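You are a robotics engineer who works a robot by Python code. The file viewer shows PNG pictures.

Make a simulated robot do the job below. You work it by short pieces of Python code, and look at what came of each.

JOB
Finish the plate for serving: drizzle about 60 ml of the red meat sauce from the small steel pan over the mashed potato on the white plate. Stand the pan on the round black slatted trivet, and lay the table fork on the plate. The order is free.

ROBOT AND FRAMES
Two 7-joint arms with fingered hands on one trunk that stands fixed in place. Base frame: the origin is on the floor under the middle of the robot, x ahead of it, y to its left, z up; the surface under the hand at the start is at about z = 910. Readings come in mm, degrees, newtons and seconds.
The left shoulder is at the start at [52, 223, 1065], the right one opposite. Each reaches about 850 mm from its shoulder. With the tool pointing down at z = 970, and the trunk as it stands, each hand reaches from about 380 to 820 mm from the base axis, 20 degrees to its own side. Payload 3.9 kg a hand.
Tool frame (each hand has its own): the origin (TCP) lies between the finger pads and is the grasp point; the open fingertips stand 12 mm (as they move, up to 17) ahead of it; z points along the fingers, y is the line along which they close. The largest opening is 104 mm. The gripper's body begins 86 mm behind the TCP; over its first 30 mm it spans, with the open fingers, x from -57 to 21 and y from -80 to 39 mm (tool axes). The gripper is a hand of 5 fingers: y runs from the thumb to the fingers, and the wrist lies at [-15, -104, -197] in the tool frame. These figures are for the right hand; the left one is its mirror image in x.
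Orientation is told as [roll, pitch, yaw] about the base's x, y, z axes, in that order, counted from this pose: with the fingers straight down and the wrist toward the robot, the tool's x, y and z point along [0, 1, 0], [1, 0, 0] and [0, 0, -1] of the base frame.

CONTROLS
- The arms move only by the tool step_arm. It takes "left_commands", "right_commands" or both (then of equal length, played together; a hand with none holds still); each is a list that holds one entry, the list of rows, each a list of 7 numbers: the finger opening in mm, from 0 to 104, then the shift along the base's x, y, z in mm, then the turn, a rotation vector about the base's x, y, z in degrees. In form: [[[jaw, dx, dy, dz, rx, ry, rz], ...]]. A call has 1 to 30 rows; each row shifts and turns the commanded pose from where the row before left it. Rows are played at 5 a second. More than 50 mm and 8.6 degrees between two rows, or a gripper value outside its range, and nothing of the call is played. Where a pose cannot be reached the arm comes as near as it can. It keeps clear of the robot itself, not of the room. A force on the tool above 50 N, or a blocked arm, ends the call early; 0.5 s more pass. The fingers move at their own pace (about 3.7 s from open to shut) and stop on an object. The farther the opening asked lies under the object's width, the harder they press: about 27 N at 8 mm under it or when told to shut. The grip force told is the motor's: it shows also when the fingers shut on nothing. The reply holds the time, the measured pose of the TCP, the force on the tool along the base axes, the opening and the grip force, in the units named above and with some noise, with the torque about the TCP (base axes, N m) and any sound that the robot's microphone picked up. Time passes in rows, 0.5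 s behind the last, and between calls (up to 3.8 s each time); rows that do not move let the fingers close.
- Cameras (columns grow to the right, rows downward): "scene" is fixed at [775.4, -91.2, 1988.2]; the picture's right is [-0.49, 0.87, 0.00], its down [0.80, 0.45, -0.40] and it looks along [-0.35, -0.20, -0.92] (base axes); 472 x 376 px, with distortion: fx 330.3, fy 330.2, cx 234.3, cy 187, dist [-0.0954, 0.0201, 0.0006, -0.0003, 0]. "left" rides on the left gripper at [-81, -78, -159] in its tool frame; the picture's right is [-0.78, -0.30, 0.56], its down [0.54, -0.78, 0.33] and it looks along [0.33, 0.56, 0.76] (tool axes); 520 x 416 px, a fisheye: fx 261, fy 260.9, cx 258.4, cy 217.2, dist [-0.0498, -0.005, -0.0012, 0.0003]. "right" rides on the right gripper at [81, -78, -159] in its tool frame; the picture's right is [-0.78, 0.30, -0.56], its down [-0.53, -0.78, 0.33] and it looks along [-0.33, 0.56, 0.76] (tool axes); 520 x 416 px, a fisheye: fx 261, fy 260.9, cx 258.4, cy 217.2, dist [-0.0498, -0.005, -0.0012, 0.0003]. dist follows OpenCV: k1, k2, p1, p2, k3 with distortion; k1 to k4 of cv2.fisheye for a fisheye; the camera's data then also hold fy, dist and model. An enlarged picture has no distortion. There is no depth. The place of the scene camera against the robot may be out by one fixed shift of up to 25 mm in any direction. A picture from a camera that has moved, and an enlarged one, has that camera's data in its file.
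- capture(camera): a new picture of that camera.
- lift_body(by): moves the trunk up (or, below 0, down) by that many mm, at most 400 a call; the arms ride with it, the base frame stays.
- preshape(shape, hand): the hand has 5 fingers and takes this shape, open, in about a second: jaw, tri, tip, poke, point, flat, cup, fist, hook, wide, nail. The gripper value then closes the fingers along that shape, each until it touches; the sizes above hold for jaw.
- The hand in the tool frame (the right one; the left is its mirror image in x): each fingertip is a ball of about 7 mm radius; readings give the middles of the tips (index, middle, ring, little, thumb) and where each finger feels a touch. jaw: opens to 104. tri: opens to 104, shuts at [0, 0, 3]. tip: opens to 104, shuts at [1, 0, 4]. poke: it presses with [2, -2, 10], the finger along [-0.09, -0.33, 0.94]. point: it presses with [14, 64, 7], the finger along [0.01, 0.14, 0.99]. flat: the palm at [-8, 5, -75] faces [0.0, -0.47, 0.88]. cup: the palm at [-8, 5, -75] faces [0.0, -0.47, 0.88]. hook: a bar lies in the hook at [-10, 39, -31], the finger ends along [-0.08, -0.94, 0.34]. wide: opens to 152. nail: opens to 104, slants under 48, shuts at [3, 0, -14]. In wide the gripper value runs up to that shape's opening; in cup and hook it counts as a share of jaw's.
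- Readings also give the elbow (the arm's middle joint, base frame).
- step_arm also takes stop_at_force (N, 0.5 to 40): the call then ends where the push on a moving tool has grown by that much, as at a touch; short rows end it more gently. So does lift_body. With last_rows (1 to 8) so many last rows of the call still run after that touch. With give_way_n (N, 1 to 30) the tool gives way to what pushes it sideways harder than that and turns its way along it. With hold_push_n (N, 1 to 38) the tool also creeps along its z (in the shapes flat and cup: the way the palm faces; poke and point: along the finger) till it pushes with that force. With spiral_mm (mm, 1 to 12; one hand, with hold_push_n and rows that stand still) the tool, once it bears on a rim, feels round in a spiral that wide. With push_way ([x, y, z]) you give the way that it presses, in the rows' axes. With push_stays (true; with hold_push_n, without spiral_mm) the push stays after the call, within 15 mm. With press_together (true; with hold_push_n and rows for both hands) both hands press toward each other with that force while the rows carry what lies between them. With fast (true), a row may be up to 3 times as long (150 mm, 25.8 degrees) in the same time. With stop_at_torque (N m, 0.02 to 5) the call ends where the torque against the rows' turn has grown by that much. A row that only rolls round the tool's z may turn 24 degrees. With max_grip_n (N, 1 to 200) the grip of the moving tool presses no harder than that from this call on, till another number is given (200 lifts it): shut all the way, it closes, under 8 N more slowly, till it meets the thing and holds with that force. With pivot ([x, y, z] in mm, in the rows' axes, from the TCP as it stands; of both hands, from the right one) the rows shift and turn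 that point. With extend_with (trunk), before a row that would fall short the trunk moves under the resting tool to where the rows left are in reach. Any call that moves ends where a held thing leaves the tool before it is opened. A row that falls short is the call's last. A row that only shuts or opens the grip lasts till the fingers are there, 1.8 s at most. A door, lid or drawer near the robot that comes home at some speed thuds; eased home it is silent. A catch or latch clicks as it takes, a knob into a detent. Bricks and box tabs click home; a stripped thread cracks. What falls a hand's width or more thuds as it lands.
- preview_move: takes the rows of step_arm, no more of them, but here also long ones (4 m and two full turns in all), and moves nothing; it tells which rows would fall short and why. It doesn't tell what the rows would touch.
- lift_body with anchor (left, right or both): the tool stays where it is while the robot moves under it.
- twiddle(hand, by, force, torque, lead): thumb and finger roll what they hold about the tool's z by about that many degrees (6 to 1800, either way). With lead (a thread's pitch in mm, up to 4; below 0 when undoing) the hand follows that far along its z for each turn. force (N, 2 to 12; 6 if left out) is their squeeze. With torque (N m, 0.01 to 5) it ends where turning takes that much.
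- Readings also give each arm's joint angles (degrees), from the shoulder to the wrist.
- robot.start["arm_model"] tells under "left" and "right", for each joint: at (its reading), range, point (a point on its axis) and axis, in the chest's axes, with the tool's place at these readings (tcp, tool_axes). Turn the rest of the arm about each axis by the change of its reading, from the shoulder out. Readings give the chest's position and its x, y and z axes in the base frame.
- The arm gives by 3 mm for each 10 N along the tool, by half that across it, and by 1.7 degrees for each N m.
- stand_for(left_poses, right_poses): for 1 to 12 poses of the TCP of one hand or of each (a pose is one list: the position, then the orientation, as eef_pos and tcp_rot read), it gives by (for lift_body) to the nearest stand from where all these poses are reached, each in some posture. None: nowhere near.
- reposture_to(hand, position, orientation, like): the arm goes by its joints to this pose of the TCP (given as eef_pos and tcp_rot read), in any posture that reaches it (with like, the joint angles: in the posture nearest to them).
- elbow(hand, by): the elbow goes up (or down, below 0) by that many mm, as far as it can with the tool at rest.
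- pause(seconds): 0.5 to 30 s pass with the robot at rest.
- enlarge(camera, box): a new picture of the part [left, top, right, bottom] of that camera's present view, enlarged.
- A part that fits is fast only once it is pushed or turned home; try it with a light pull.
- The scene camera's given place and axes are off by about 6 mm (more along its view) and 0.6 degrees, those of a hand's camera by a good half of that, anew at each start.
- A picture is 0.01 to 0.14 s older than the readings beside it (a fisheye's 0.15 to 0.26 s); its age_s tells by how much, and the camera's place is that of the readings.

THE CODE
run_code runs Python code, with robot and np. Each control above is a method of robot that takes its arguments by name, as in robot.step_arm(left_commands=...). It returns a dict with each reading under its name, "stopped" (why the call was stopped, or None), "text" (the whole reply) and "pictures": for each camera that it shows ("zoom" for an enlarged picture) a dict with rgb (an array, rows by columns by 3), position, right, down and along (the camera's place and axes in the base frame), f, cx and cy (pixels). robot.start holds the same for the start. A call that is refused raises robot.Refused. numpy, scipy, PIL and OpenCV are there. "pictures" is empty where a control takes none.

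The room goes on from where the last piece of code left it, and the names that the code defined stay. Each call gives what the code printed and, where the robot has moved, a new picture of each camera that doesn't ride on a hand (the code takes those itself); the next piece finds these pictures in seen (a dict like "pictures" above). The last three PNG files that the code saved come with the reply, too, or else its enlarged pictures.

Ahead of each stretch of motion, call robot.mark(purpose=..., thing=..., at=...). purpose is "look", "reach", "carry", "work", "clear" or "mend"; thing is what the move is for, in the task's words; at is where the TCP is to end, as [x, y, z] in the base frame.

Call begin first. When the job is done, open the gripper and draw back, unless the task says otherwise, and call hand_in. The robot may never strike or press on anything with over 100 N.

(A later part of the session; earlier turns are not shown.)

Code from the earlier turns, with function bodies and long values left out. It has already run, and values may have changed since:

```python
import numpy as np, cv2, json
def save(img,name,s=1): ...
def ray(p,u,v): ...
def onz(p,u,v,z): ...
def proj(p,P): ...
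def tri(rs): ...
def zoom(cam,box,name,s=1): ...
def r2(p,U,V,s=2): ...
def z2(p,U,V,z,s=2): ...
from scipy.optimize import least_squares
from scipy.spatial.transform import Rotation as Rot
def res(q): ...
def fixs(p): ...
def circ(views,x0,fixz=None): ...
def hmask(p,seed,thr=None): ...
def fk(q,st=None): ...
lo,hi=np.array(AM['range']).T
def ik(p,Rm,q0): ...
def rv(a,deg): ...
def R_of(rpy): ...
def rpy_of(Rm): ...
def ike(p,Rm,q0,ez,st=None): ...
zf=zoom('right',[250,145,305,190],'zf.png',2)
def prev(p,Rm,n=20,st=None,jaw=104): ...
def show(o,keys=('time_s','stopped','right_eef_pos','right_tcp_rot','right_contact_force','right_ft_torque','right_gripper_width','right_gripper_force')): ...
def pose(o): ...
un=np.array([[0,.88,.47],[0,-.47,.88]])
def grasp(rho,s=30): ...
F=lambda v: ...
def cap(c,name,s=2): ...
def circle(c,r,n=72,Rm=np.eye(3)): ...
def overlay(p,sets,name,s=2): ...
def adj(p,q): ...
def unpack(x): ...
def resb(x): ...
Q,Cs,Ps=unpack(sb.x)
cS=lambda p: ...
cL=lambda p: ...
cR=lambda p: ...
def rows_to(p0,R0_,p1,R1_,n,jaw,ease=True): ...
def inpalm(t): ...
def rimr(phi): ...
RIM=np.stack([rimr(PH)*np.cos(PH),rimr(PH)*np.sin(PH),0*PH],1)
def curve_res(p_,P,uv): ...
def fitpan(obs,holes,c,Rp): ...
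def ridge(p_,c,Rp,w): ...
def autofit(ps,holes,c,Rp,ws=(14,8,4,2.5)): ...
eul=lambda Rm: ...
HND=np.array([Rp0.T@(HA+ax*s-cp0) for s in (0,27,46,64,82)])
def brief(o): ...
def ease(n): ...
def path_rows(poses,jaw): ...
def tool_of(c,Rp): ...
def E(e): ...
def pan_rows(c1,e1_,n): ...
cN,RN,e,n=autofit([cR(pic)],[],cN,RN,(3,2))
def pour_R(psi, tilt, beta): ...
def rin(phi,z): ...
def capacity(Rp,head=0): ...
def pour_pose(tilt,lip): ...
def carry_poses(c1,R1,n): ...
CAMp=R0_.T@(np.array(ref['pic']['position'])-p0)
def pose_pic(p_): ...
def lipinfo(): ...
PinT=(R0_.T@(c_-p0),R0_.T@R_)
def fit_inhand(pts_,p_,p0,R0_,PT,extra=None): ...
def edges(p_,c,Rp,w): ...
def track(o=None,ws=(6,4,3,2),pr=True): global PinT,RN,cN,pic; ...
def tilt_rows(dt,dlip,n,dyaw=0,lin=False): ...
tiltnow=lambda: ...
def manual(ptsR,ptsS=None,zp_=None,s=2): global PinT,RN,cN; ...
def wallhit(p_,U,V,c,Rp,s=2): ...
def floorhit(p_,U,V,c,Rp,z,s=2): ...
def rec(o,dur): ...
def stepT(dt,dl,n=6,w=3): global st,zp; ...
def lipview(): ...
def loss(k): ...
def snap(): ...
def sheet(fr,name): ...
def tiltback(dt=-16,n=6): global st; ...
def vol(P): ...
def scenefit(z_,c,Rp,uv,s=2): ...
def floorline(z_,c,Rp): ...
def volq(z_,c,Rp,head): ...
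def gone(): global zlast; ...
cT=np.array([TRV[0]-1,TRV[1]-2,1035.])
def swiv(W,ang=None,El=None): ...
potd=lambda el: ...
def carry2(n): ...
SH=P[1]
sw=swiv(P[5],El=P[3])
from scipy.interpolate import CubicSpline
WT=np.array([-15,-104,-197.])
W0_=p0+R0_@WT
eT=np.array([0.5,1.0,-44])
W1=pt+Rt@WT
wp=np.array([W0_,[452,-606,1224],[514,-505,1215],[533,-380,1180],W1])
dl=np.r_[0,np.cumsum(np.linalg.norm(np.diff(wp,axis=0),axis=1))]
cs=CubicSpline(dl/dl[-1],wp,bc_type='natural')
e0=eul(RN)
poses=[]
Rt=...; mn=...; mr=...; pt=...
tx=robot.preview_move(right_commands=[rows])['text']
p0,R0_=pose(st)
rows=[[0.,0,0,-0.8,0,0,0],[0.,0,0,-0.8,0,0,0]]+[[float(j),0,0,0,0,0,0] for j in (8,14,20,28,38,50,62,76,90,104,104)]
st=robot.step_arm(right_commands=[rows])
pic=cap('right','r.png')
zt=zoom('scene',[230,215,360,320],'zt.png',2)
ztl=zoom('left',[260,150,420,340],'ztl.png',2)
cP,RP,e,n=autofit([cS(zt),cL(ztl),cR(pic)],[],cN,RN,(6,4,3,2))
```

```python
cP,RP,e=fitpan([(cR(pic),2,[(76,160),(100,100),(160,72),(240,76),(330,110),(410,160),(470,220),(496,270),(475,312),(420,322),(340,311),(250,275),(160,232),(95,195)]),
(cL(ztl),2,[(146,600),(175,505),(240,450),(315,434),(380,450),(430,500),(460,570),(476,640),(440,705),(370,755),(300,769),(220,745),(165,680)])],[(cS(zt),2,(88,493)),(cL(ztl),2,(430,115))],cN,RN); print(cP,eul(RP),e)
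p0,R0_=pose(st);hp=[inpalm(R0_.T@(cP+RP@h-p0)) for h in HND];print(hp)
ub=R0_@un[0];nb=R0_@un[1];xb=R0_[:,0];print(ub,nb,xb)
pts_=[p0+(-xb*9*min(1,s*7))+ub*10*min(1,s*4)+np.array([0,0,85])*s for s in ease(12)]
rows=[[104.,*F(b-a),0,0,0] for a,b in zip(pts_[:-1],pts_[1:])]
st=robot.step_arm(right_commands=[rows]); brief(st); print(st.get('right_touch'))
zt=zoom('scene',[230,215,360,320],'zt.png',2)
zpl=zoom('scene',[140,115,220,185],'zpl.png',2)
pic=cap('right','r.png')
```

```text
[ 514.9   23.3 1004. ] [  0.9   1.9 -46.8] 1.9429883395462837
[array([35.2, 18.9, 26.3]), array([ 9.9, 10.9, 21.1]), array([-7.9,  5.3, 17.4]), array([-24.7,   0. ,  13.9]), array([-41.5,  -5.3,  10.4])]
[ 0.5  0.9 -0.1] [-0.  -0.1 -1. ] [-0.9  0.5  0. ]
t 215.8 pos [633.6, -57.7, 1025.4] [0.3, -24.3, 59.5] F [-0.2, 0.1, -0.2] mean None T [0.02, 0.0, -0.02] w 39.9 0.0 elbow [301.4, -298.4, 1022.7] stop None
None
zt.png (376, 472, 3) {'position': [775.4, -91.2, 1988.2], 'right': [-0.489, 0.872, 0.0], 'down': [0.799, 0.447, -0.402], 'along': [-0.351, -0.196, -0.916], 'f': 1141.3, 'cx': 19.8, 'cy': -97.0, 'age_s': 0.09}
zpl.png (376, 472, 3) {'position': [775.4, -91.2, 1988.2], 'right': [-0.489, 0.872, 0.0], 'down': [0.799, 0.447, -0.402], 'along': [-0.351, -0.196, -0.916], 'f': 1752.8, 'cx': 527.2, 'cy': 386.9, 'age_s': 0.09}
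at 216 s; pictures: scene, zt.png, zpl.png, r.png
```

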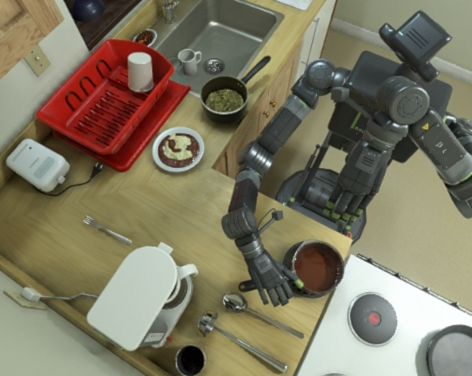

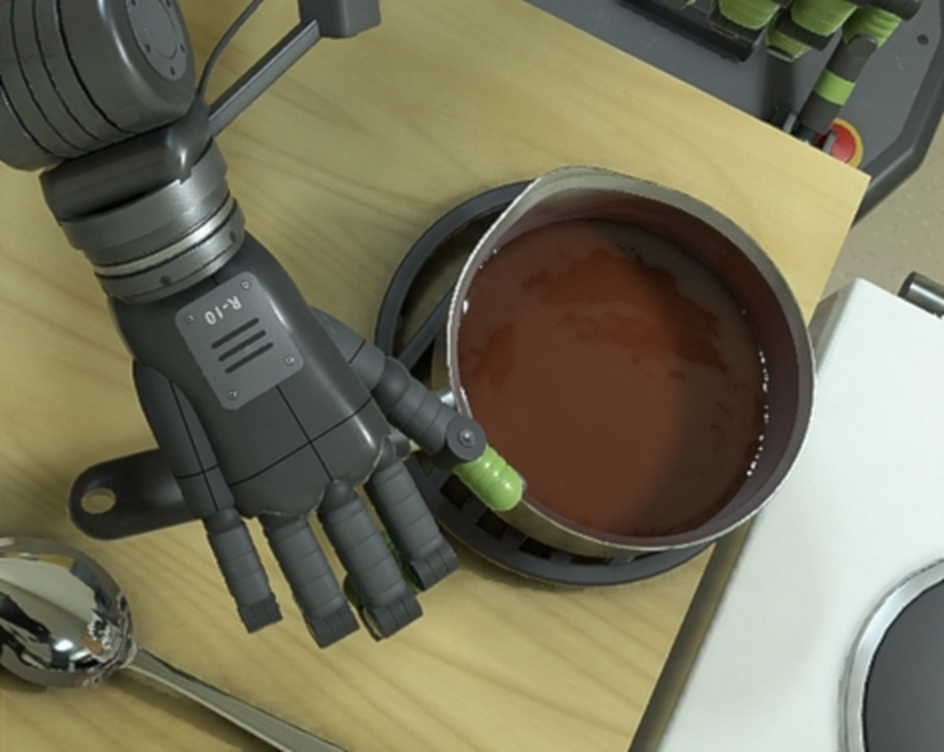

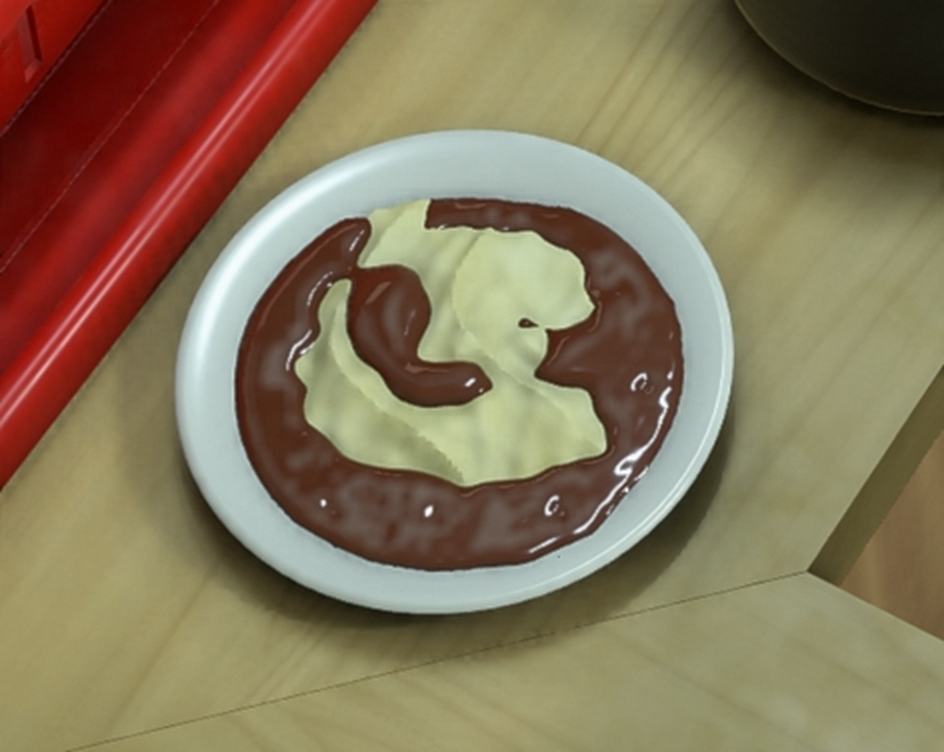

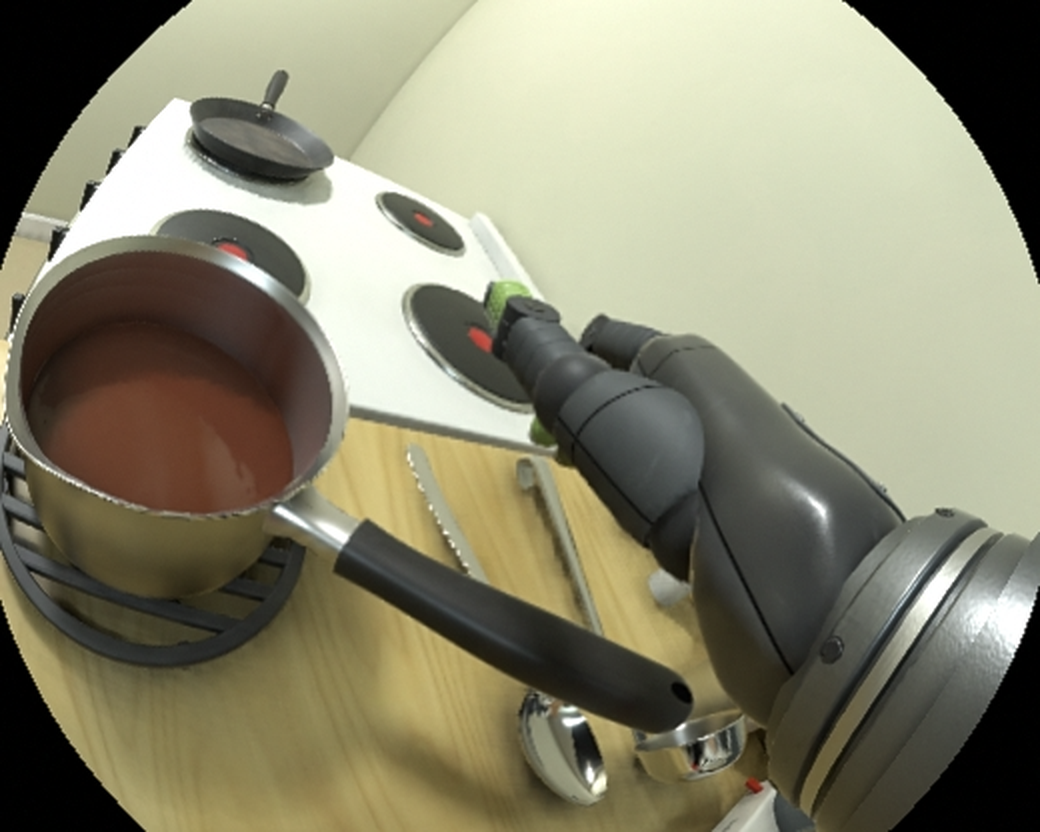

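```python
zsf2=zoom('scene',[70,200,145,260],'zsf.png',2)
for n,uv,z in [('end',(776,538),913),('wide',(741,522),914),('mid',(600,445),919),('neck',(412,343),920),('root',(321,300),913),('tips',(181,222),923)]: print(n,z2(cS(zsf2),*uv,z))
def stat(z):
    x=np.interp(z,[970,1020,1071,1122,1140,1175],[60,35,14,-3.5,-7.6,-17]); a=np.interp(z,[970,1071,1122,1140,1175],[0.27,0.1495,0.087,0.069,0.03])
    return {'chest position':[x,-2,z],'chest axes':[[np.cos(a),0,-np.sin(a)],[0,1,0],[np.sin(a),0,np.cos(a)]]}
def sim(q,poses,s_,pr=3):
    for i,(p_,R_) in enumerate(poses):
        def f(x):
            a,b,_=fk(x,s_); return np.concatenate([a-p_,Rot.from_matrix(b@R_.T).as_rotvec()*300,(x-q)*0.02])
        r=least_squares(f,np.clip(q,lo+3.1,hi-3.1),bounds=(lo+3,hi-3)); q=r.x; P=fk(q,s_)[2]
        if i%pr==0 or i==len(poses)-1: print('   ',p_,q,round(np.linalg.norm(r.fun[:6]),1),'el',P[3],'pot',int(potd(P[3])))
    return q
Rf=R_of([-32,-6,2]); pf=np.array([727,-612,924.])
for cz in (1020,):
    s_=stat(cz)
    for q_init in ([105,38,-110,28,120,-50,0],[105,38,-110,28,-60,50,160]):
        q,e=ike(pf,Rf,np.array(q_init,float),1085,s_); print(cz,q,e,fk(q,s_)[2][[1,3,5]])
        if e<1 and q[5]<0:
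          for yaw in (2,-25,25):
            print(' yaw',yaw); Rq=R_of([-32,-6,yaw]); pq=np.r_[Cs[2,:2],950]+rv([0,0,1],yaw)@[48,30,0]
            sim(q,[(pf+(pq-pf)*s+[0,0,60*np.sin(np.pi*s)],R_of([-32,-6,2+(yaw-2)*s])) for s in np.linspace(0,1,31)],s_,6)
```

```text
zsf.png (376, 472, 3) {'position': [775.4, -91.2, 1988.2], 'right': [-0.489, 0.872, 0.0], 'down': [0.799, 0.447, -0.402], 'along': [-0.351, -0.196, -0.916], 'f': 1974.7, 'cx': 1009.7, 'cy': -75.4, 'age_s': 0.09}
end [ 721.8 -528.7  913. ]
wide [ 722.9 -539.2  914. ]
mid [ 724.8 -583.6  919. ]
neck [ 727.2 -646.2  920. ]
root [ 729.5 -679.9  913. ]
tips [ 731.3 -723.   923. ]
1020 [ 121.6   43.7 -127.    35.3   95.7  -39.6  -14.4] 8.311753943913602e-05 [[  73.9 -222.8 1012.8]
 [ 311.4 -437.5 1085. ]
 [ 601.7 -524.6 1087.3]]
 yaw 2
    [ 727. -612.  924.] [ 121.6   43.7 -127.    35.3   95.7  -39.6  -14.4] 0.0 el [ 311.4 -437.5 1085. ] pot 160
    [ 661.6 -600.   964.5] [ 140.3   56.3 -134.5   63.2   80.6  -45.8    0.8] 0.0 el [ 234.3 -487.4 1122.2] pot 129
    [ 596.2 -588.   991.5] [ 154.5   67.  -136.4   81.1   72.   -56.     5.1] 0.0 el [ 170.9 -518.9 1115.9] pot 115
    [ 530.9 -576.   996.7] [ 165.6   79.3 -135.9   96.5   65.   -68.     5.3] 0.0 el [ 119.9 -542.  1073.8] pot 98
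    [ 465.5 -563.9  980.1] [ 167.    93.9 -127.   111.    58.9  -80.3    2.5] 0.0 el [  82.2 -550.7 1002.8] pot 56
    [ 400.1 -551.9  950. ] [ 166.7  108.5 -119.6  124.4   55.5  -89.3   -2.1] 0.0 el [  45.2 -539.1  930. ] pot 77
 yaw -25
    [ 727. -612.  924.] [ 121.6   43.7 -127.    35.3   95.7  -39.6  -14.4] 0.0 el [ 311.4 -437.5 1085. ] pot 160
    [ 663.5 -604.9  964.5] [ 139.7   53.7 -136.2   61.    78.8  -47.7    7.2] 0.0 el [ 245.2 -478.3 1127.2] pot 139
    [ 599.9 -597.9  991.5] [ 153.1   61.4 -139.7   77.6   69.2  -59.5   17.2] 0.0 el [ 191.3 -504.1 1134.4] pot 132
    [ 536.4 -590.8  996.7] [ 163.9   70.1 -141.9   91.9   61.6  -72.2   23.5] 0.0 el [ 145.8 -526.4 1114.7] pot 121
    [ 472.9 -583.7  980.1] [ 167.    82.3 -136.6  105.6   52.6  -86.9   26.2] 0.0 el [ 111.4 -545.5 1059.4] pot 90
    [ 409.4 -576.7  950. ] [ 167.    95.  -131.7  118.5   44.5  -99.2   27. ] 0.0 el [  80.2 -550.5  995.5] pot 55
 yaw 25
    [ 727. -612.  924.] [ 121.6   43.7 -127.    35.3   95.7  -39.6  -14.4] 0.0 el [ 311.4 -437.5 1085. ] pot 160
    [ 658.4 -596.8  964.5] [ 140.7   58.8 -132.8   64.8   82.7  -44.6   -5.4] 0.0 el [ 224.6 -495.2 1116.7] pot 120
    [ 589.8 -581.6  991.5] [ 154.9   71.8 -132.9   82.9   76.7  -54.1   -7.5] 0.0 el [ 154.8 -529.3 1097.8] pot 103
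    [ 521.2 -566.5  996.7] [ 165.1   86.1 -129.6   97.8   73.   -65.9  -13.1] 0.0 el [ 102.3 -548.5 1041.3] pot 78
    [ 452.6 -551.3  980.1] [ 167.   101.2 -120.2  111.    71.8  -77.   -20.4] 0.0 el [  63.1 -547.6  966.7] pot 55
    [ 384.  -536.1  950. ] [ 166.7  116.2 -110.9  122.3   74.5  -85.6  -29.1] 0.0 el [  25.5 -525.2  894.7] pot 107
1020 [ 121.6   43.7 -127.    35.3  -84.3   39.6  165.6] 0.0001498594027369344 [[  73.9 -222.8 1012.8]
 [ 311.4 -437.5 1085. ]
 [ 601.7 -524.5 1087.3]]
at 216 s; pictures: zsf.png
```

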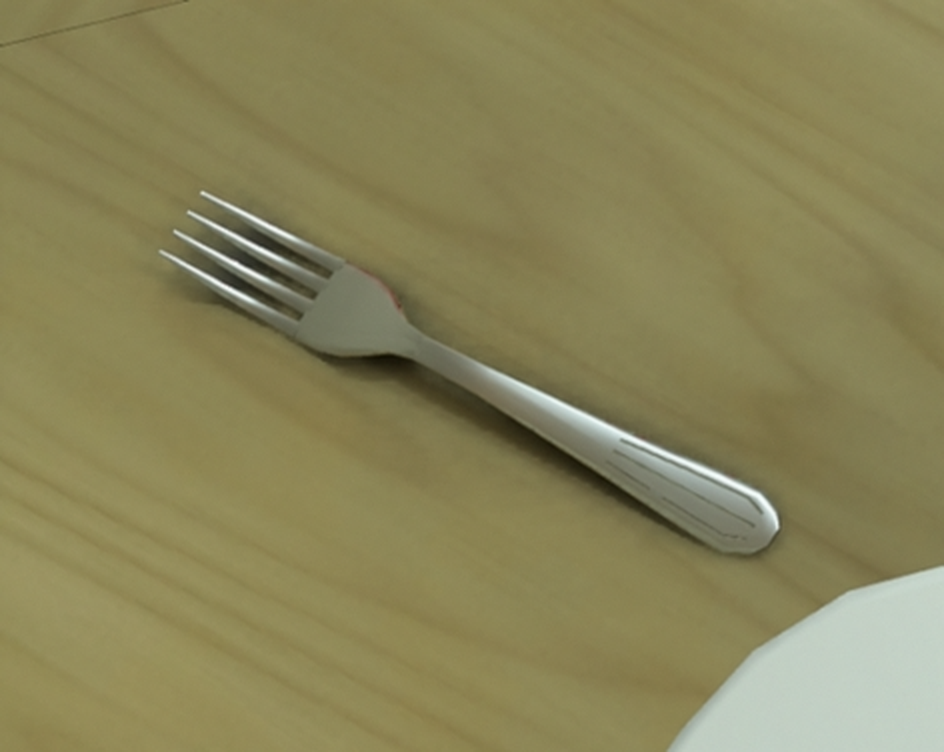

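```python
s_=stat(1020)
for yaw in (-35,-50,-65):
  for side in (48,-48):
    Rq=R_of([-32,-6,yaw]); pq=np.r_[Cs[2,:2],950]+rv([0,0,1],yaw)@[side,30,0]
    for ez in (1130,1180):
        q,e=ike(pq,Rq,np.array([150,50,-130,100,50,-90,40.]),ez,s_);P=fk(q,s_)[2]; print(yaw,side,pq,q,round(e,1),'el',P[3],'wr',P[5],int(potd(P[3])))
p0,R0_=pose(st); q=np.array(st['right_joint angles']); P=fk(q,st)[2]; SH=P[1]; sw=swiv(P[5],El=P[3]); print(sw)
wp=np.array([p0+R0_@WT,[500,-235,1215],[455,-330,1235],[485,-445,1232],[566,-497,1215]]); dl=np.r_[0,np.cumsum(np.linalg.norm(np.diff(wp,axis=0),axis=1))]; cs=CubicSpline(dl/dl[-1],wp,bc_type='natural')
rvv=Rot.from_matrix(Rf@R0_.T).as_rotvec(); poses=[]
for i,s in enumerate(ease(24)):
    Rt=Rot.from_rotvec(rvv*s).as_matrix()@R0_; W=cs(s); pt=W-Rt@WT; poses.append((pt,Rt))
    ext=[pt+Rt@t for t in ([57,56,-40],[15,74,-45],[-35,74,-40],[-59,55,-50],[-10,50,-3])]
    if i%2==0: print(pt,int(np.linalg.norm(W-SH)),'pot',[int(potd(swiv(W,a))) for a in (sw+15,sw,sw-12)],'coffee',int(min(np.hypot(*(x[:2]-[790,-335]))-92 for x in ext)),int(min(np.hypot(*(x[:2]-[695,-281]))-15 for x in ext)),'zmin',int(min(x[2] for x in ext)))
sim(q,poses,st,4)
rowsF=path_rows(poses,104); print(robot.preview_move(right_commands=[rowsF])['text'])
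```

```text
-35 48 [ 409.7 -586.5  950. ] [ 170.    89.2 -139.3  114.3   44.6 -102.7   36.9] 0.5 el [  94.5 -550.2 1024.1] wr [ 362.8 -441.1 1113.5] 67
-35 48 [ 409.7 -586.5  950. ] [ 170.    89.1 -139.3  114.3   44.7 -102.7   37. ] 0.7 el [  94.7 -550.1 1024.5] wr [ 363.1 -441.1 1113.6] 68
-35 -48 [ 331.1 -531.5  950. ] [ 47.2 114.8 -24.4 133.9  61.8 -93.2  56.7] 0.0 el [  13.9 -523.5 1129.9] wr [ 283.7 -386.2 1113.3] 127
-35 -48 [ 331.1 -531.5  950. ] [ 39.  124.1 -22.6 133.9  65.3 -83.5  61.6] 0.0 el [   9.9 -497.9 1179.9] wr [ 283.7 -386.2 1113.3] 178
-50 48 [ 407.  -601.1  950. ] [ 170.    80.  -146.9  106.7   49.3 -106.1   51.2] 0.3 el [ 114.7 -543.4 1069.8] wr [ 399.2 -448.4 1113.4] 97
-50 48 [ 407.  -601.1  950. ] [ 170.    79.9 -146.9  106.7   49.3 -106.    51.2] 0.5 el [ 114.9 -543.3 1070.2] wr [ 399.5 -448.4 1113.4] 97
-50 -48 [ 345.3 -527.5  950. ] [ 170.    78.1 -146.7  120.8   56.1 -115.    63.8] 35.3 el [ 118.8 -540.9 1080. ] wr [ 371.7 -375.5 1103. ] 104
-50 -48 [ 345.3 -527.5  950. ] [ 170.    78.  -146.8  120.8   56.2 -115.    63.8] 35.3 el [ 119.  -540.8 1080.4] wr [ 371.9 -375.3 1103. ] 104
-65 48 [ 400.7 -614.4  950. ] [ 164.2   73.3 -147.    97.9   54.9 -110.    61.9] 0.1 el [ 137.5 -533.3 1098. ] wr [ 432.3 -464.9 1113.4] 110
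-65 48 [ 400.7 -614.4  950. ] [ 164.2   73.3 -147.    97.9   55.  -110.    62. ] 0.2 el [ 137.6 -533.2 1098.2] wr [ 432.5 -464.9 1113.4] 110
-65 -48 [ 360.1 -527.4  950. ] [ 164.4   68.6 -147.   110.3   66.  -115.    76.2] 34.7 el [ 148.6 -523.7 1120.4] wr [ 418.3 -385.8 1110.1] 126
-65 -48 [ 360.1 -527.4  950. ] [ 164.4   68.6 -147.   110.3   66.1 -115.    76.2] 34.7 el [ 148.7 -523.7 1120.5] wr [ 418.4 -385.7 1110.2] 126
-62.32901487233535
[ 633.6  -57.7 1025.4] 535 pot [195, 217, 241] coffee 195 203 zmin 1048
[ 631.1  -61.8 1029.4] 528 pot [192, 214, 239] coffee 191 199 zmin 1052
[ 623.8  -74.2 1040.2] 512 pot [182, 206, 234] coffee 181 185 zmin 1061
[ 612.6  -98.5 1054.4] 489 pot [169, 195, 225] coffee 161 159 zmin 1074
[ 600.1 -144.  1064.7] 465 pot [146, 175, 208] coffee 127 114 zmin 1082
[ 590.6 -214.7 1066.5] 449 pot [113, 144, 180] coffee 81 52 zmin 1082
[ 589.6 -300.1 1064.2] 451 pot [83, 112, 149] coffee 49 24 zmin 1079
[ 600.2 -385.6 1062.2] 474 pot [74, 94, 128] coffee 36 53 zmin 1075
[ 620.6 -459.2 1059.8] 509 pot [85, 96, 123] coffee 43 91 zmin 1072
[ 646.3 -514.2 1056.7] 547 pot [110, 116, 136] coffee 52 140 zmin 1069
[ 669.6 -552.4 1053.9] 579 pot [140, 145, 158] coffee 68 182 zmin 1066
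[ 685.3 -576.  1052.3] 601 pot [169, 172, 181] coffee 84 211 zmin 1062
[ 690.8 -584.4 1051.8] 609 pot [182, 185, 192] coffee 91 222 zmin 1061
    [ 633.6  -57.7 1025.4] [ 59.9  14.6 -23.7  71.5  69.5 -71.  -35.4] 0.0 el [ 302.4 -297.7 1020.1] pot 216
    [ 623.8  -74.2 1040.2] [ 59.5  17.4 -24.4  78.9  64.5 -72.6 -26.8] 0.0 el [ 297.8 -312.9 1020.1] pot 202
    [ 600.1 -144.  1064.7] [ 58.8  25.7 -23.8  92.4  55.9 -79.7 -12.8] 0.0 el [ 282.3 -357.6 1026. ] pot 160
    [ 589.6 -300.1 1064.2] [ 55.5  40.  -18.8  96.   51.8 -83.3 -11.8] 0.0 el [ 238.8 -428.4 1038. ] pot 87
    [ 620.6 -459.2 1059.8] [ 59.4  46.2 -19.5  79.8  43.1 -77.6 -18.9] 0.0 el [ 227.7 -454.7 1066. ] pot 84
    [ 669.6 -552.4 1053.9] [ 71.1  41.3 -25.6  54.3  30.2 -66.7 -23.1] 0.0 el [ 264.4 -432.4 1101.2] pot 139
    [ 690.8 -584.4 1051.8] [ 78.6  36.8 -28.7  37.8  24.3 -58.9 -24.4] 0.0 el [ 287.7 -411.4 1129.5] pot 181
every row is in reach
right fingertips at the last pose, as now bent (base frame): [[722.0, -567.0, 1065.0], [727.0, -586.0, 1069.0], [720.0, -598.0, 1083.0], [708.0, -607.0, 1104.0], [736.0, -519.0, 1066.0]]
at 216 s; pictures: scene
```

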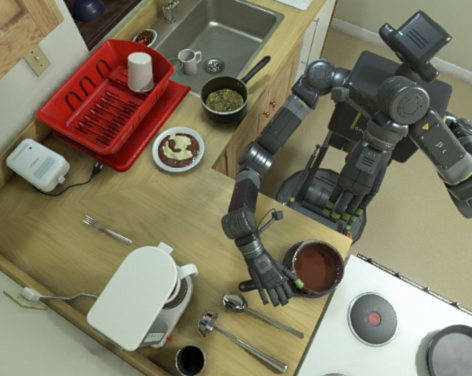

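```python
Rf=R_of([-32,-6,2.7])
wp=np.array([p0+R0_@WT,[496,-235,1220],[448,-330,1248],[482,-445,1244],[566,-500,1205]]); dl=np.r_[0,np.cumsum(np.linalg.norm(np.diff(wp,axis=0),axis=1))]; cs=CubicSpline(dl/dl[-1],wp,bc_type='natural')
rvv=Rot.from_matrix(Rf@R0_.T).as_rotvec(); poses=[]
for s in ease(24):
    Rt=Rot.from_rotvec(rvv*s).as_matrix()@R0_; poses.append((cs(s)-Rt@WT,Rt))
robot.mark(purpose='reach',thing='table fork',at=[727,-615,912])
st=robot.step_arm(right_commands=[path_rows(poses,104)]); brief(st); print(st['right_joint angles'])
if st['stopped'] is None:
    st=robot.preshape(shape='nail',hand='right'); show(st)
pic=cap('right','r.png')
```

```text
t 221.0 pos [692.2, -585.4, 1043.6] [-31.8, -5.7, 2.5] F [-0.1, 0.1, -0.1] mean None T [0.0, 0.02, -0.02] w 39.9 0.1 elbow [287.9, -410.5, 1129.0] stop None
[78.5, 36.7, -28.9, 37.4, 24.9, -58.4, -25.0]
time_s: 221.9
right_eef_pos: [691.9, -585.8, 1042.6]
right_tcp_rot: [-31.8, -5.8, 2.5]
right_contact_force: [-0.1, -0.1, 0.4]
right_ft_torque: [0.01, -0.02, 0.0]
right_gripper_width: 93.9
right_gripper_force: 0.0
right_shape: nail
right_fingertips: [[0.0, 58.9, 2.3], [-8.6, -3.6, -45.3], [-24.8, -6.6, -51.2], [-37.9, -7.6, -57.4], [7.2, -55.0, 3.3]]
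right_joint angles: [78.1, 36.9, -28.9, 37.8, 25.0, -58.5, -24.8]
right_elbow: [288.4, -411.2, 1128.9]
trunk travel left (down, up): [-290.0, 102.0]
chest position: [-16.5, -2.5, 1174.4]
chest axes: [[0.9992, 0.0001, -0.0408], [0.0, 1.0, 0.0021], [0.0408, -0.0021, 0.9992]]
at 222 s; pictures: scene, r.png
```

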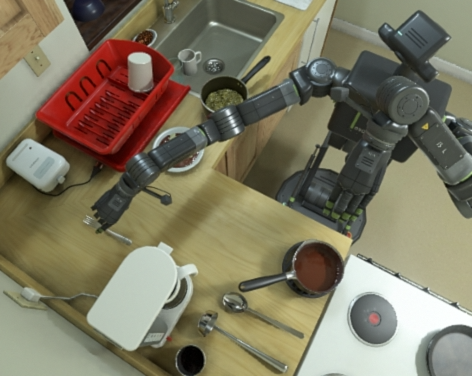

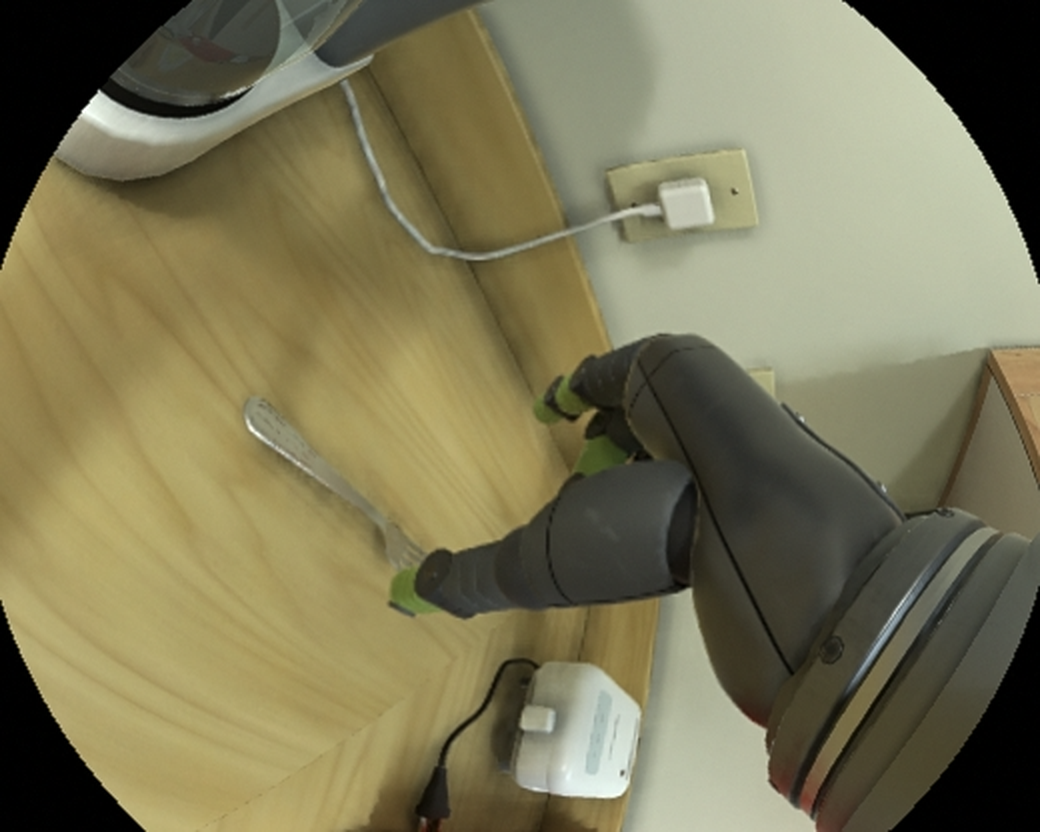

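```python
zfk=zoom('right',[110,185,225,300],'zfk.png',2)
st=robot.lift_body(by=-155,anchor='right'); print(st['text'])
```

```text
zfk.png (520, 520, 3) {'position': [597.1, -436.3, 1125.6], 'right': [0.223, -0.356, 0.908], 'down': [-0.744, -0.664, -0.078], 'along': [0.63, -0.658, -0.413], 'f': 933.0, 'cx': 640.7, 'cy': 147.6, 'age_s': 0.197}
time_s: 224.9
left_eef_pos: [434.0, -40.7, 1168.5]
left_tcp_rot: [0.3, -0.1, 0.1]
left_contact_force: [0.0, -0.1, 0.4]
left_ft_torque: [0.01, -0.02, -0.01]
left_gripper_width: 103.8
left_gripper_force: 0.0
left_shape: jaw
left_fingertips: [[-6.0, 58.8, 2.9], [10.9, 58.9, 4.3], [27.8, 59.3, 0.6], [43.2, 57.4, -19.5], [0.7, -58.4, 2.0]]
left_joint angles: [141.0, 5.1, -64.3, 80.8, 85.9, -115.6, 74.8]
left_elbow: [332.9, 232.8, 1211.7]
right_eef_pos: [691.0, -586.9, 1043.9]
right_tcp_rot: [-31.8, -5.8, 2.5]
right_contact_force: [-0.7, 0.6, -0.1]
right_ft_torque: [-0.01, 0.02, 0.03]
right_gripper_width: 104.0
right_gripper_force: 0.0
right_shape: nail
right_fingertips: [[-0.2, 58.1, 1.4], [-9.0, -3.4, -46.8], [-25.0, -7.0, -55.5], [-35.6, -8.0, -62.0], [-0.6, -59.4, 2.2]]
right_joint angles: [104.7, 39.9, -28.0, 45.8, 24.7, -79.5, -29.9]
right_elbow: [332.2, -422.6, 1024.7]
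trunk travel left (down, up): [-135.0, 257.0]
chest position: [40.1, -2.6, 1012.1]
chest axes: [[0.9721, 0.0005, -0.2347], [0.0, 1.0, 0.002], [0.2347, -0.002, 0.9721]]
at 225 s; pictures: scene, zfk.png
```

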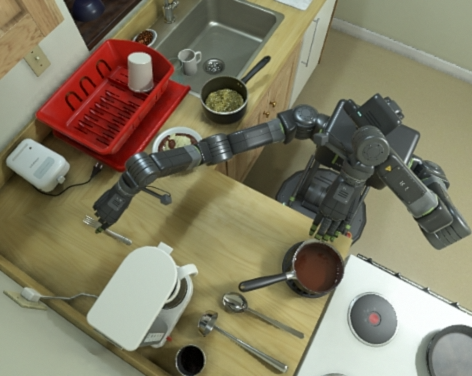

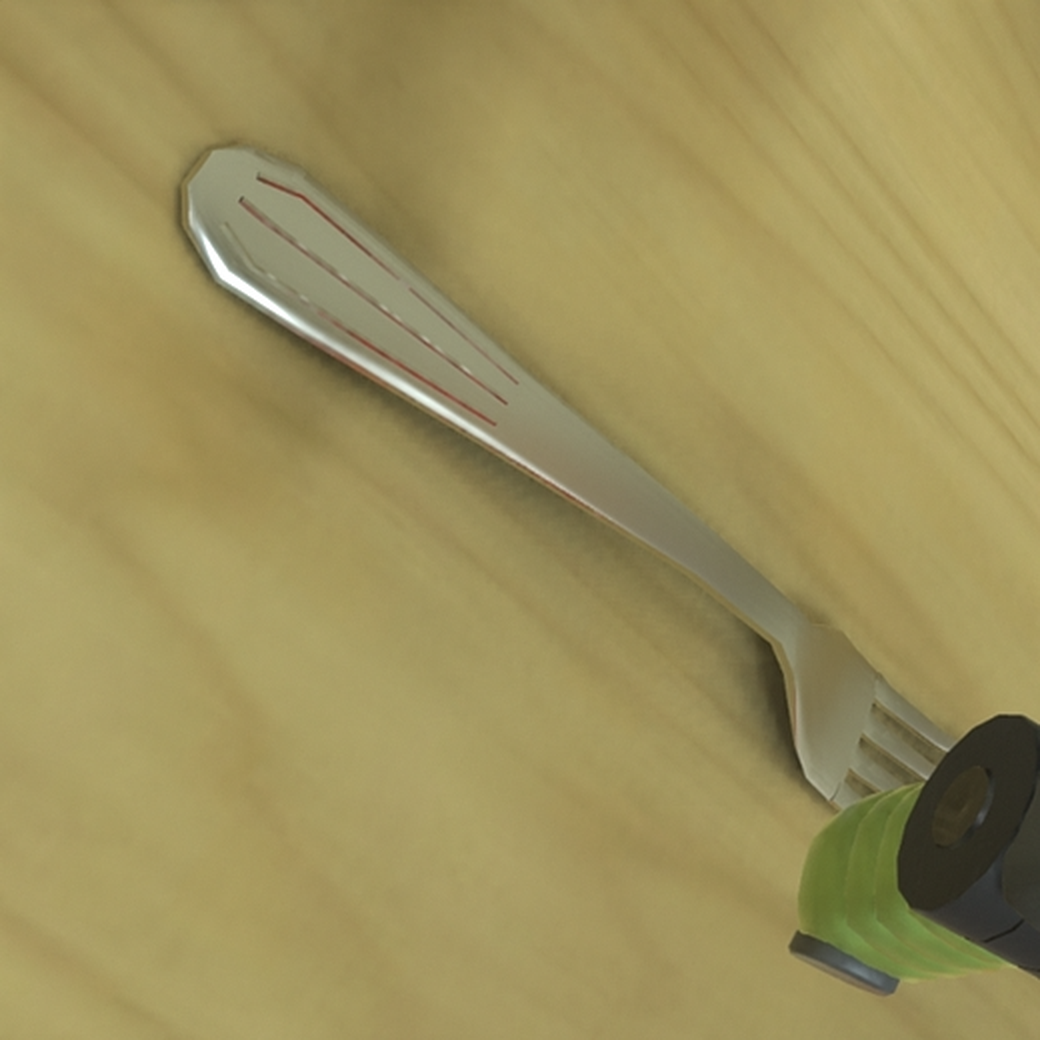

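```python
for n,a,b,c_ in [('groove0',(754,526),(240,200),(331,440)),('groove1',(615,451),(507,403),(531,566)),('neck',(412,343),(793,631),None),('root',(314,298),(860,738),None)]:
    rs=[r2(cS(zsf2),*a),r2(cR(zfk),*b)]
    print(n,*tri(rs), tri([rs[1],r2(cR(zf),*c_)]) if c_ else '', z2(cR(zfk),*b,913))
cl=[]
for (a,b) in [((600,432),(570,503)),((660,484),(632,540)),((715,535),(690,578)),((770,585),(748,620))]:
    o,d=r2(cR(zfk),(a[0]+b[0])/2,(a[1]+b[1])/2); A_=np.array([722.9,-539.2]);B_=np.array([729.5,-679.9]); nn=np.array([B_[1]-A_[1],A_[0]-B_[0]]); t=((A_-o[:2])@nn)/(d[:2]@nn); P=o+t*d
    print(P,'w',np.linalg.norm(z2(cR(zfk),*a,P[2])-z2(cR(zfk),*b,P[2])).round(1))
p0,R0_=pose(st); q=np.array(st['right_joint angles'])
pinch=np.array([726.5,-610,917.]); pf=pinch-Rf@np.array([2,0,-9.]); print(pf)
sim(q,[(p0+(pf-p0)*s,Rf) for s in np.linspace(0,1,13)],st,3)
print(robot.preview_move(right_commands=[rows_to(p0,R0_,pf,Rf,12,24)])['text'])
```

```text
groove0 [ 722.  -536.4  911.3] [0.1949973655702605, 0.19499736557031055] (array([ 721.6, -536.3,  912.4]), [0.6481404835970094, 0.6481404835970425]) [ 720.9 -535.4  913. ]
groove1 [ 724.  -580.   917.4] [0.1806053722491255, 0.18060537224914677] (array([ 724.4, -580.5,  916.4]), [0.28041950067440824, 0.28041950067434673]) [ 726.7 -583.2  913. ]
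neck [ 727.4 -644.7  922.9] [0.055439700090579504, 0.05543970009060447]  [ 733.8 -654.7  913. ]
root [ 729.7 -683.4  910.7] [0.2393637497768604, 0.2393637497765933]  [ 728.2 -681.1  913. ]
[ 725.6 -597.4  917. ] w 11.9
[ 726.2 -609.5  919.1] w 10.1
[ 726.8 -622.3  920.5] w 8.4
[ 727.5 -636.3  921.6] w 7.4
[ 727.5 -616.4  910.5]
    [ 691.  -586.9 1043.9] [104.2  40.3 -27.8  46.1  25.  -79.1 -30.1] 0.0 el [ 334.3 -428.3 1024.1] pot 164
    [ 700.1 -594.3 1010.5] [100.3  40.9 -27.2  45.8  25.6 -75.3 -29.7] 0.0 el [ 333.  -430.9 1006.8] pot 160
    [ 709.2 -601.7  977.2] [ 97.   41.  -26.7  44.3  26.1 -71.1 -29.5] 0.0 el [ 332.3 -431.5  992.2] pot 159
    [ 718.4 -609.   943.8] [ 94.4  40.6 -26.5  41.5  26.4 -66.4 -29.8] 0.0 el [ 332.8 -429.9  980.6] pot 162
    [ 727.5 -616.4  910.5] [ 92.7  39.7 -26.4  37.1  26.6 -61.  -30.7] 0.0 el [ 335.3 -425.8  972.6] pot 167
every row is in reach
right fingertips at the last pose, as now bent (base frame): [[787.0, -613.0, 914.0], [719.0, -598.0, 953.0], [715.0, -607.0, 968.0], [713.0, -613.0, 980.0], [670.0, -619.0, 901.0]]
at 225 s; pictures: scene
```

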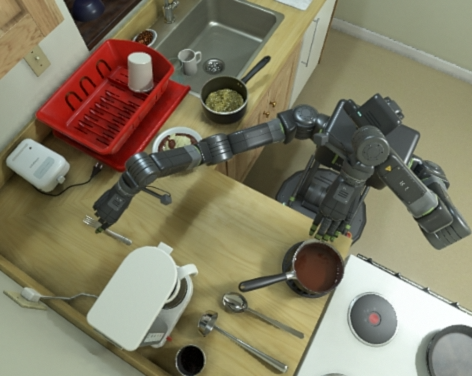

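```python
Rf=R_of([-32,-4,2.7]); pinch=np.array([726.4,-614,917.]); pf=pinch-Rf@np.array([2,0,-9.])
pa=pf+np.array([-4,3,70]); qa,e=ike(pa,Rf,np.array([110,45,-85,35,60,-55,-20.]),1075,st); print(qa,e)
for t in np.linspace(0,1,6):
    a,b,P=fk(q+(qa-q)*t,st); print(a,rpy_of(b),P[3],'cam',a+b@CAMp)
sim(qa,[(pa+(pf-pa)*s,Rf) for s in np.linspace(0,1,7)],st,6)
robot.mark(purpose='reach',thing='table fork',at=F(pf))
if e<0.5:
    st=robot.reposture_to(hand='right',position=F(pa),orientation=F(rpy_of(Rf)),like=F(qa)); brief(st); print(st['right_joint angles'])
    p0,R0_=pose(st)
    st=robot.step_arm(right_commands=[rows_to(p0,R0_,pf+[0,0,24],Rf,15,24)]); brief(st); print(st['right_joint angles'],st['right_fingertips'])
    p0,R0_=pose(st); print([p0+R0_@st['right_fingertips'][i] for i in (0,4)])
zg=zoom('right',[190,190,310,300],'zg.png',2)
zgs=zoom('scene',[70,195,145,260],'zgs.png',2)
```

```text
[119.8  41.1 -93.6  24.1  76.2 -54.7 -27.7] 9.244560773185825e-05
[ 691.6 -583.5 1046.2] [-31.9  -5.8   2.6] [ 335.7 -426.3 1026.2] cam [ 597.7 -434.7 1128.2]
[ 713.3 -566.3 1029.3] [-32.7  -4.1   6.5] [ 335.9 -424.5 1037.2] cam [ 612.1 -422.5 1111.8]
[ 726.1 -561.  1010.2] [-32.7  -2.7   8.2] [ 335.3 -423.3 1047.5] cam [ 622.5 -420.3 1094.9]
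[ 731.2 -568.4  993.2] [-32.2  -2.    8. ] [ 334.  -422.6 1057.2] cam [ 629.2 -427.8 1079.9]
[ 729.9 -587.7  982.2] [-31.9  -2.4   6.1] [ 331.8 -422.8 1066.3] cam [ 632.2 -444.3 1069.3]
[ 723.2 -617.4  980.4] [-32.   -4.    2.7] [ 328.8 -423.7 1074.9] cam [ 631.7 -468.5 1064.9]
    [ 723.2 -617.4  980.4] [119.8  41.1 -93.6  24.1  76.2 -54.7 -27.7] 0.0 el [ 328.8 -423.7 1074.9] pot 175
    [ 727.2 -620.4  910.4] [113.   45.4 -94.8  31.7  74.7 -48.5 -20.9] 0.0 el [ 319.9 -442.7 1042. ] pot 149
t 227.5 pos [722.5, -619.1, 980.4] [-31.9, -3.8, 2.9] F [0.0, 1.1, 0.2] mean None T [-0.06, 0.03, -0.02] w 104.0 0.1 elbow [327.7, -423.6, 1077.3] stop None
[120.1, 40.7, -94.7, 23.5, 77.3, -54.7, -28.2]
t 232.8 pos [728.9, -619.6, 935.0] [-32.4, -4.1, 2.4] F [-0.5, 0.0, 0.5] mean None T [0.0, 0.01, 0.03] w 24.1 0.0 elbow [322.7, -434.6, 1056.8] stop None
[115.5, 43.7, -94.7, 29.4, 74.5, -50.7, -22.2] [[3.1, 18.8, -13.8], [-9.2, -2.8, -46.5], [-25.0, -7.3, -55.8], [-35.6, -8.0, -62.0], [2.5, -20.1, -15.5]]
[array([ 746.5, -608.8,  946.3]), array([ 707.6, -610.1,  945.3])]
zg.png (520, 520, 3) {'position': [637.5, -468.0, 1019.9], 'right': [0.247, -0.348, 0.904], 'down': [-0.748, -0.662, -0.05], 'along': [0.616, -0.664, -0.424], 'f': 1061.4, 'cx': 297.9, 'cy': 136.7, 'age_s': 0.208}
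zgs.png (376, 472, 3) {'position': [775.4, -91.2, 1988.2], 'right': [-0.489, 0.872, 0.0], 'down': [0.799, 0.447, -0.402], 'along': [-0.351, -0.196, -0.916], 'f': 1855.6, 'cx': 962.8, 'cy': -45.2, 'age_s': 0.047}
at 233 s; pictures: scene, zg.png, zgs.png
```

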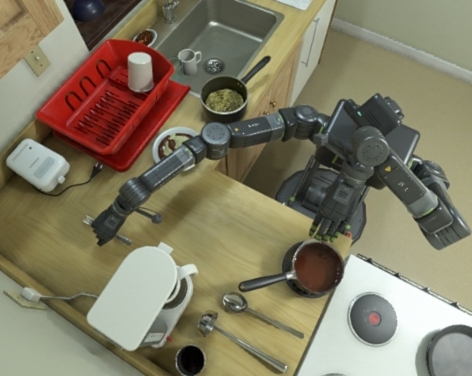

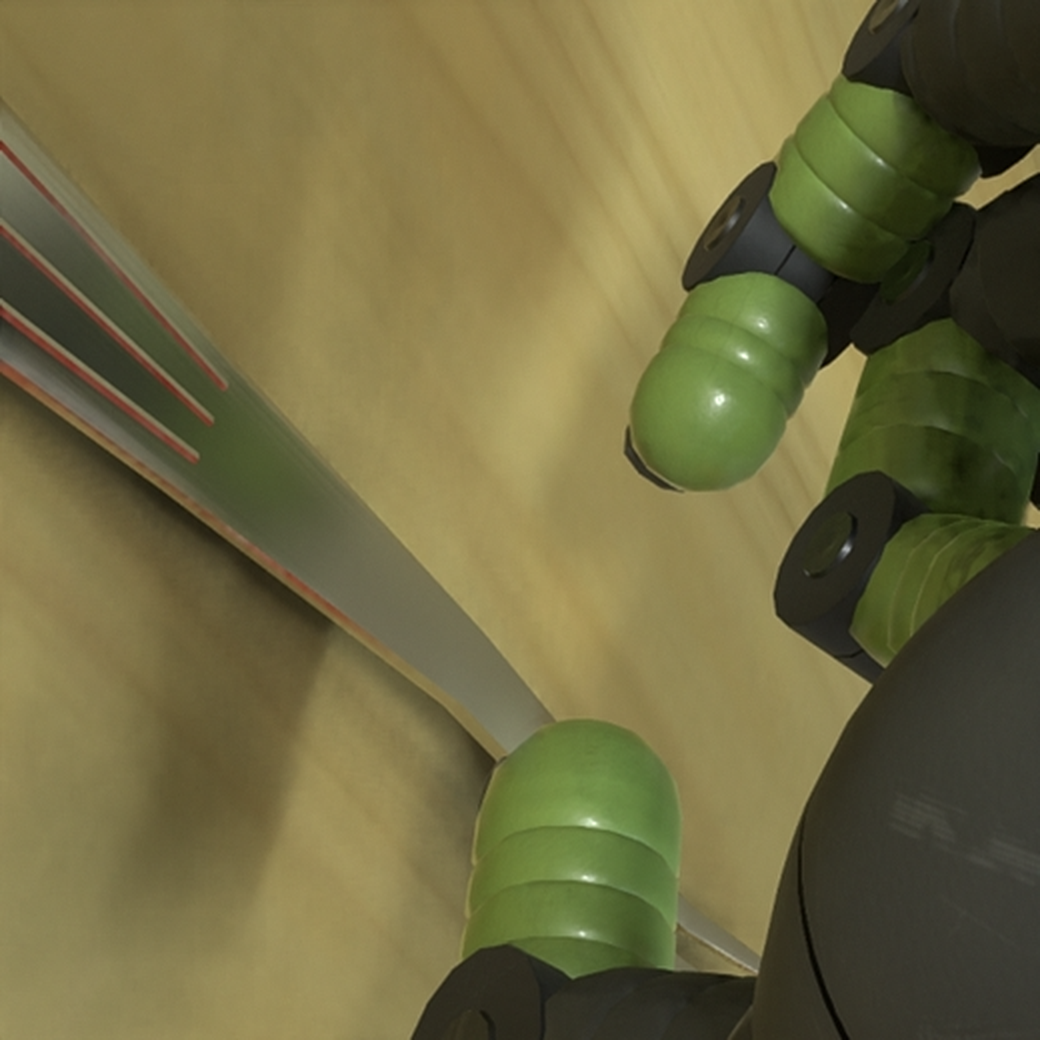

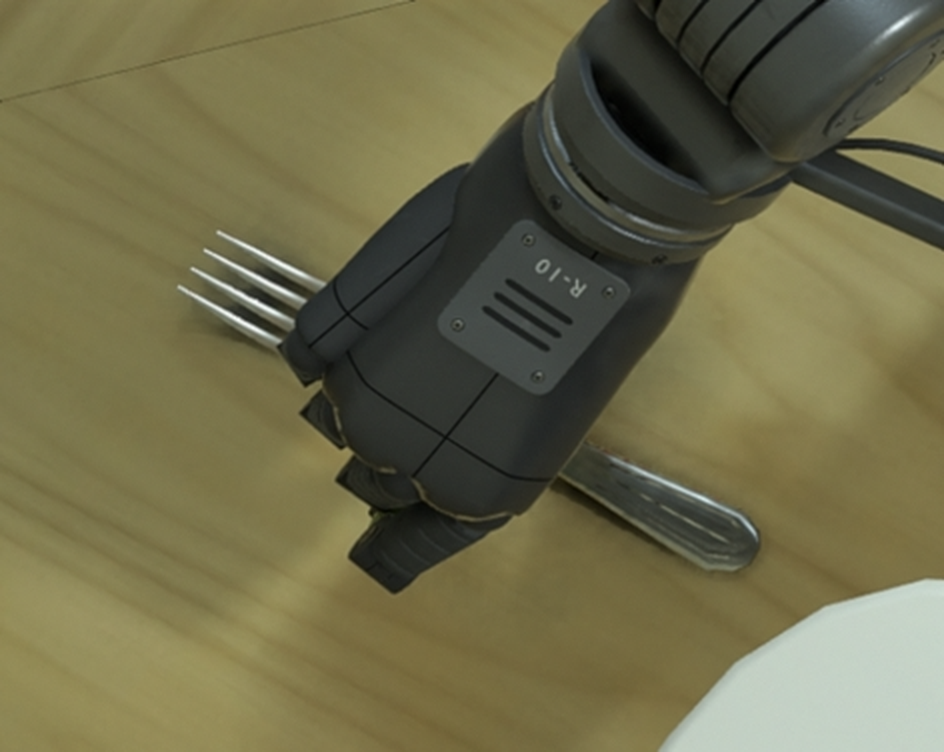

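```python
print(tri([r2(cR(zg),213,422),r2(cR(zfk),507,403),r2(cS(zsf2),615,451)]),z2(cR(zg),213,422,917))
def midtip(o): p0,R0_=pose(o); return p0+R0_@((np.array(o['right_fingertips'][0])+o['right_fingertips'][4])/2)
d=np.array([726.3,-614.5,922.])-midtip(st)
rows=[[24.,*F(d*k),0,0,0] for k in (0.12,0.2,0.2,0.2,0.17,0.11)]+[[24.,0,0,-1.0,0,0,0]]*8
st=robot.step_arm(right_commands=[rows],stop_at_force=2.5); brief(st); print(midtip(st),st['right_fingertips'],st.get('right_touch'))
zg=zoom('right',[220,190,330,290],'zg.png',2)
```

```text
(array([ 724. , -579.4,  918.3]), [0.4519467421736851, 0.5503324606664607, 0.1356590084010353]) [ 725.7 -581.   917. ]
t 235.7 pos [725.6, -624.0, 908.8] [-32.4, -4.1, 2.4] F [0.1, 0.5, 1.1] mean None T [0.02, 0.01, 0.01] w 24.2 0.1 elbow [313.6, -442.2, 1043.6] stop stopped in row 12 (right hand): the force on the tool changed by as much as was asked; the commanded pose now lies on the row's line, as far along as the tool got
   >> stopped in row 12 (right hand): the force on the tool changed by as much as was asked; the commanded pose now lies on the row's line, as far along as the tool got
[ 723.7 -614.5  919.2] [[3.1, 18.8, -13.8], [-9.2, -2.8, -46.5], [-25.0, -7.3, -55.8], [-35.6, -8.0, -62.0], [1.8, -20.4, -14.1]] [None, None, None, None, [7.0, -22.7, -7.7]]
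zg.png (520, 520, 3) {'position': [634.9, -472.2, 992.7], 'right': [0.247, -0.348, 0.904], 'down': [-0.748, -0.661, -0.05], 'along': [0.616, -0.664, -0.424], 'f': 1169.0, 'cx': 178.5, 'cy': 149.4, 'age_s': 0.212}
at 236 s; pictures: scene, zg.png
```

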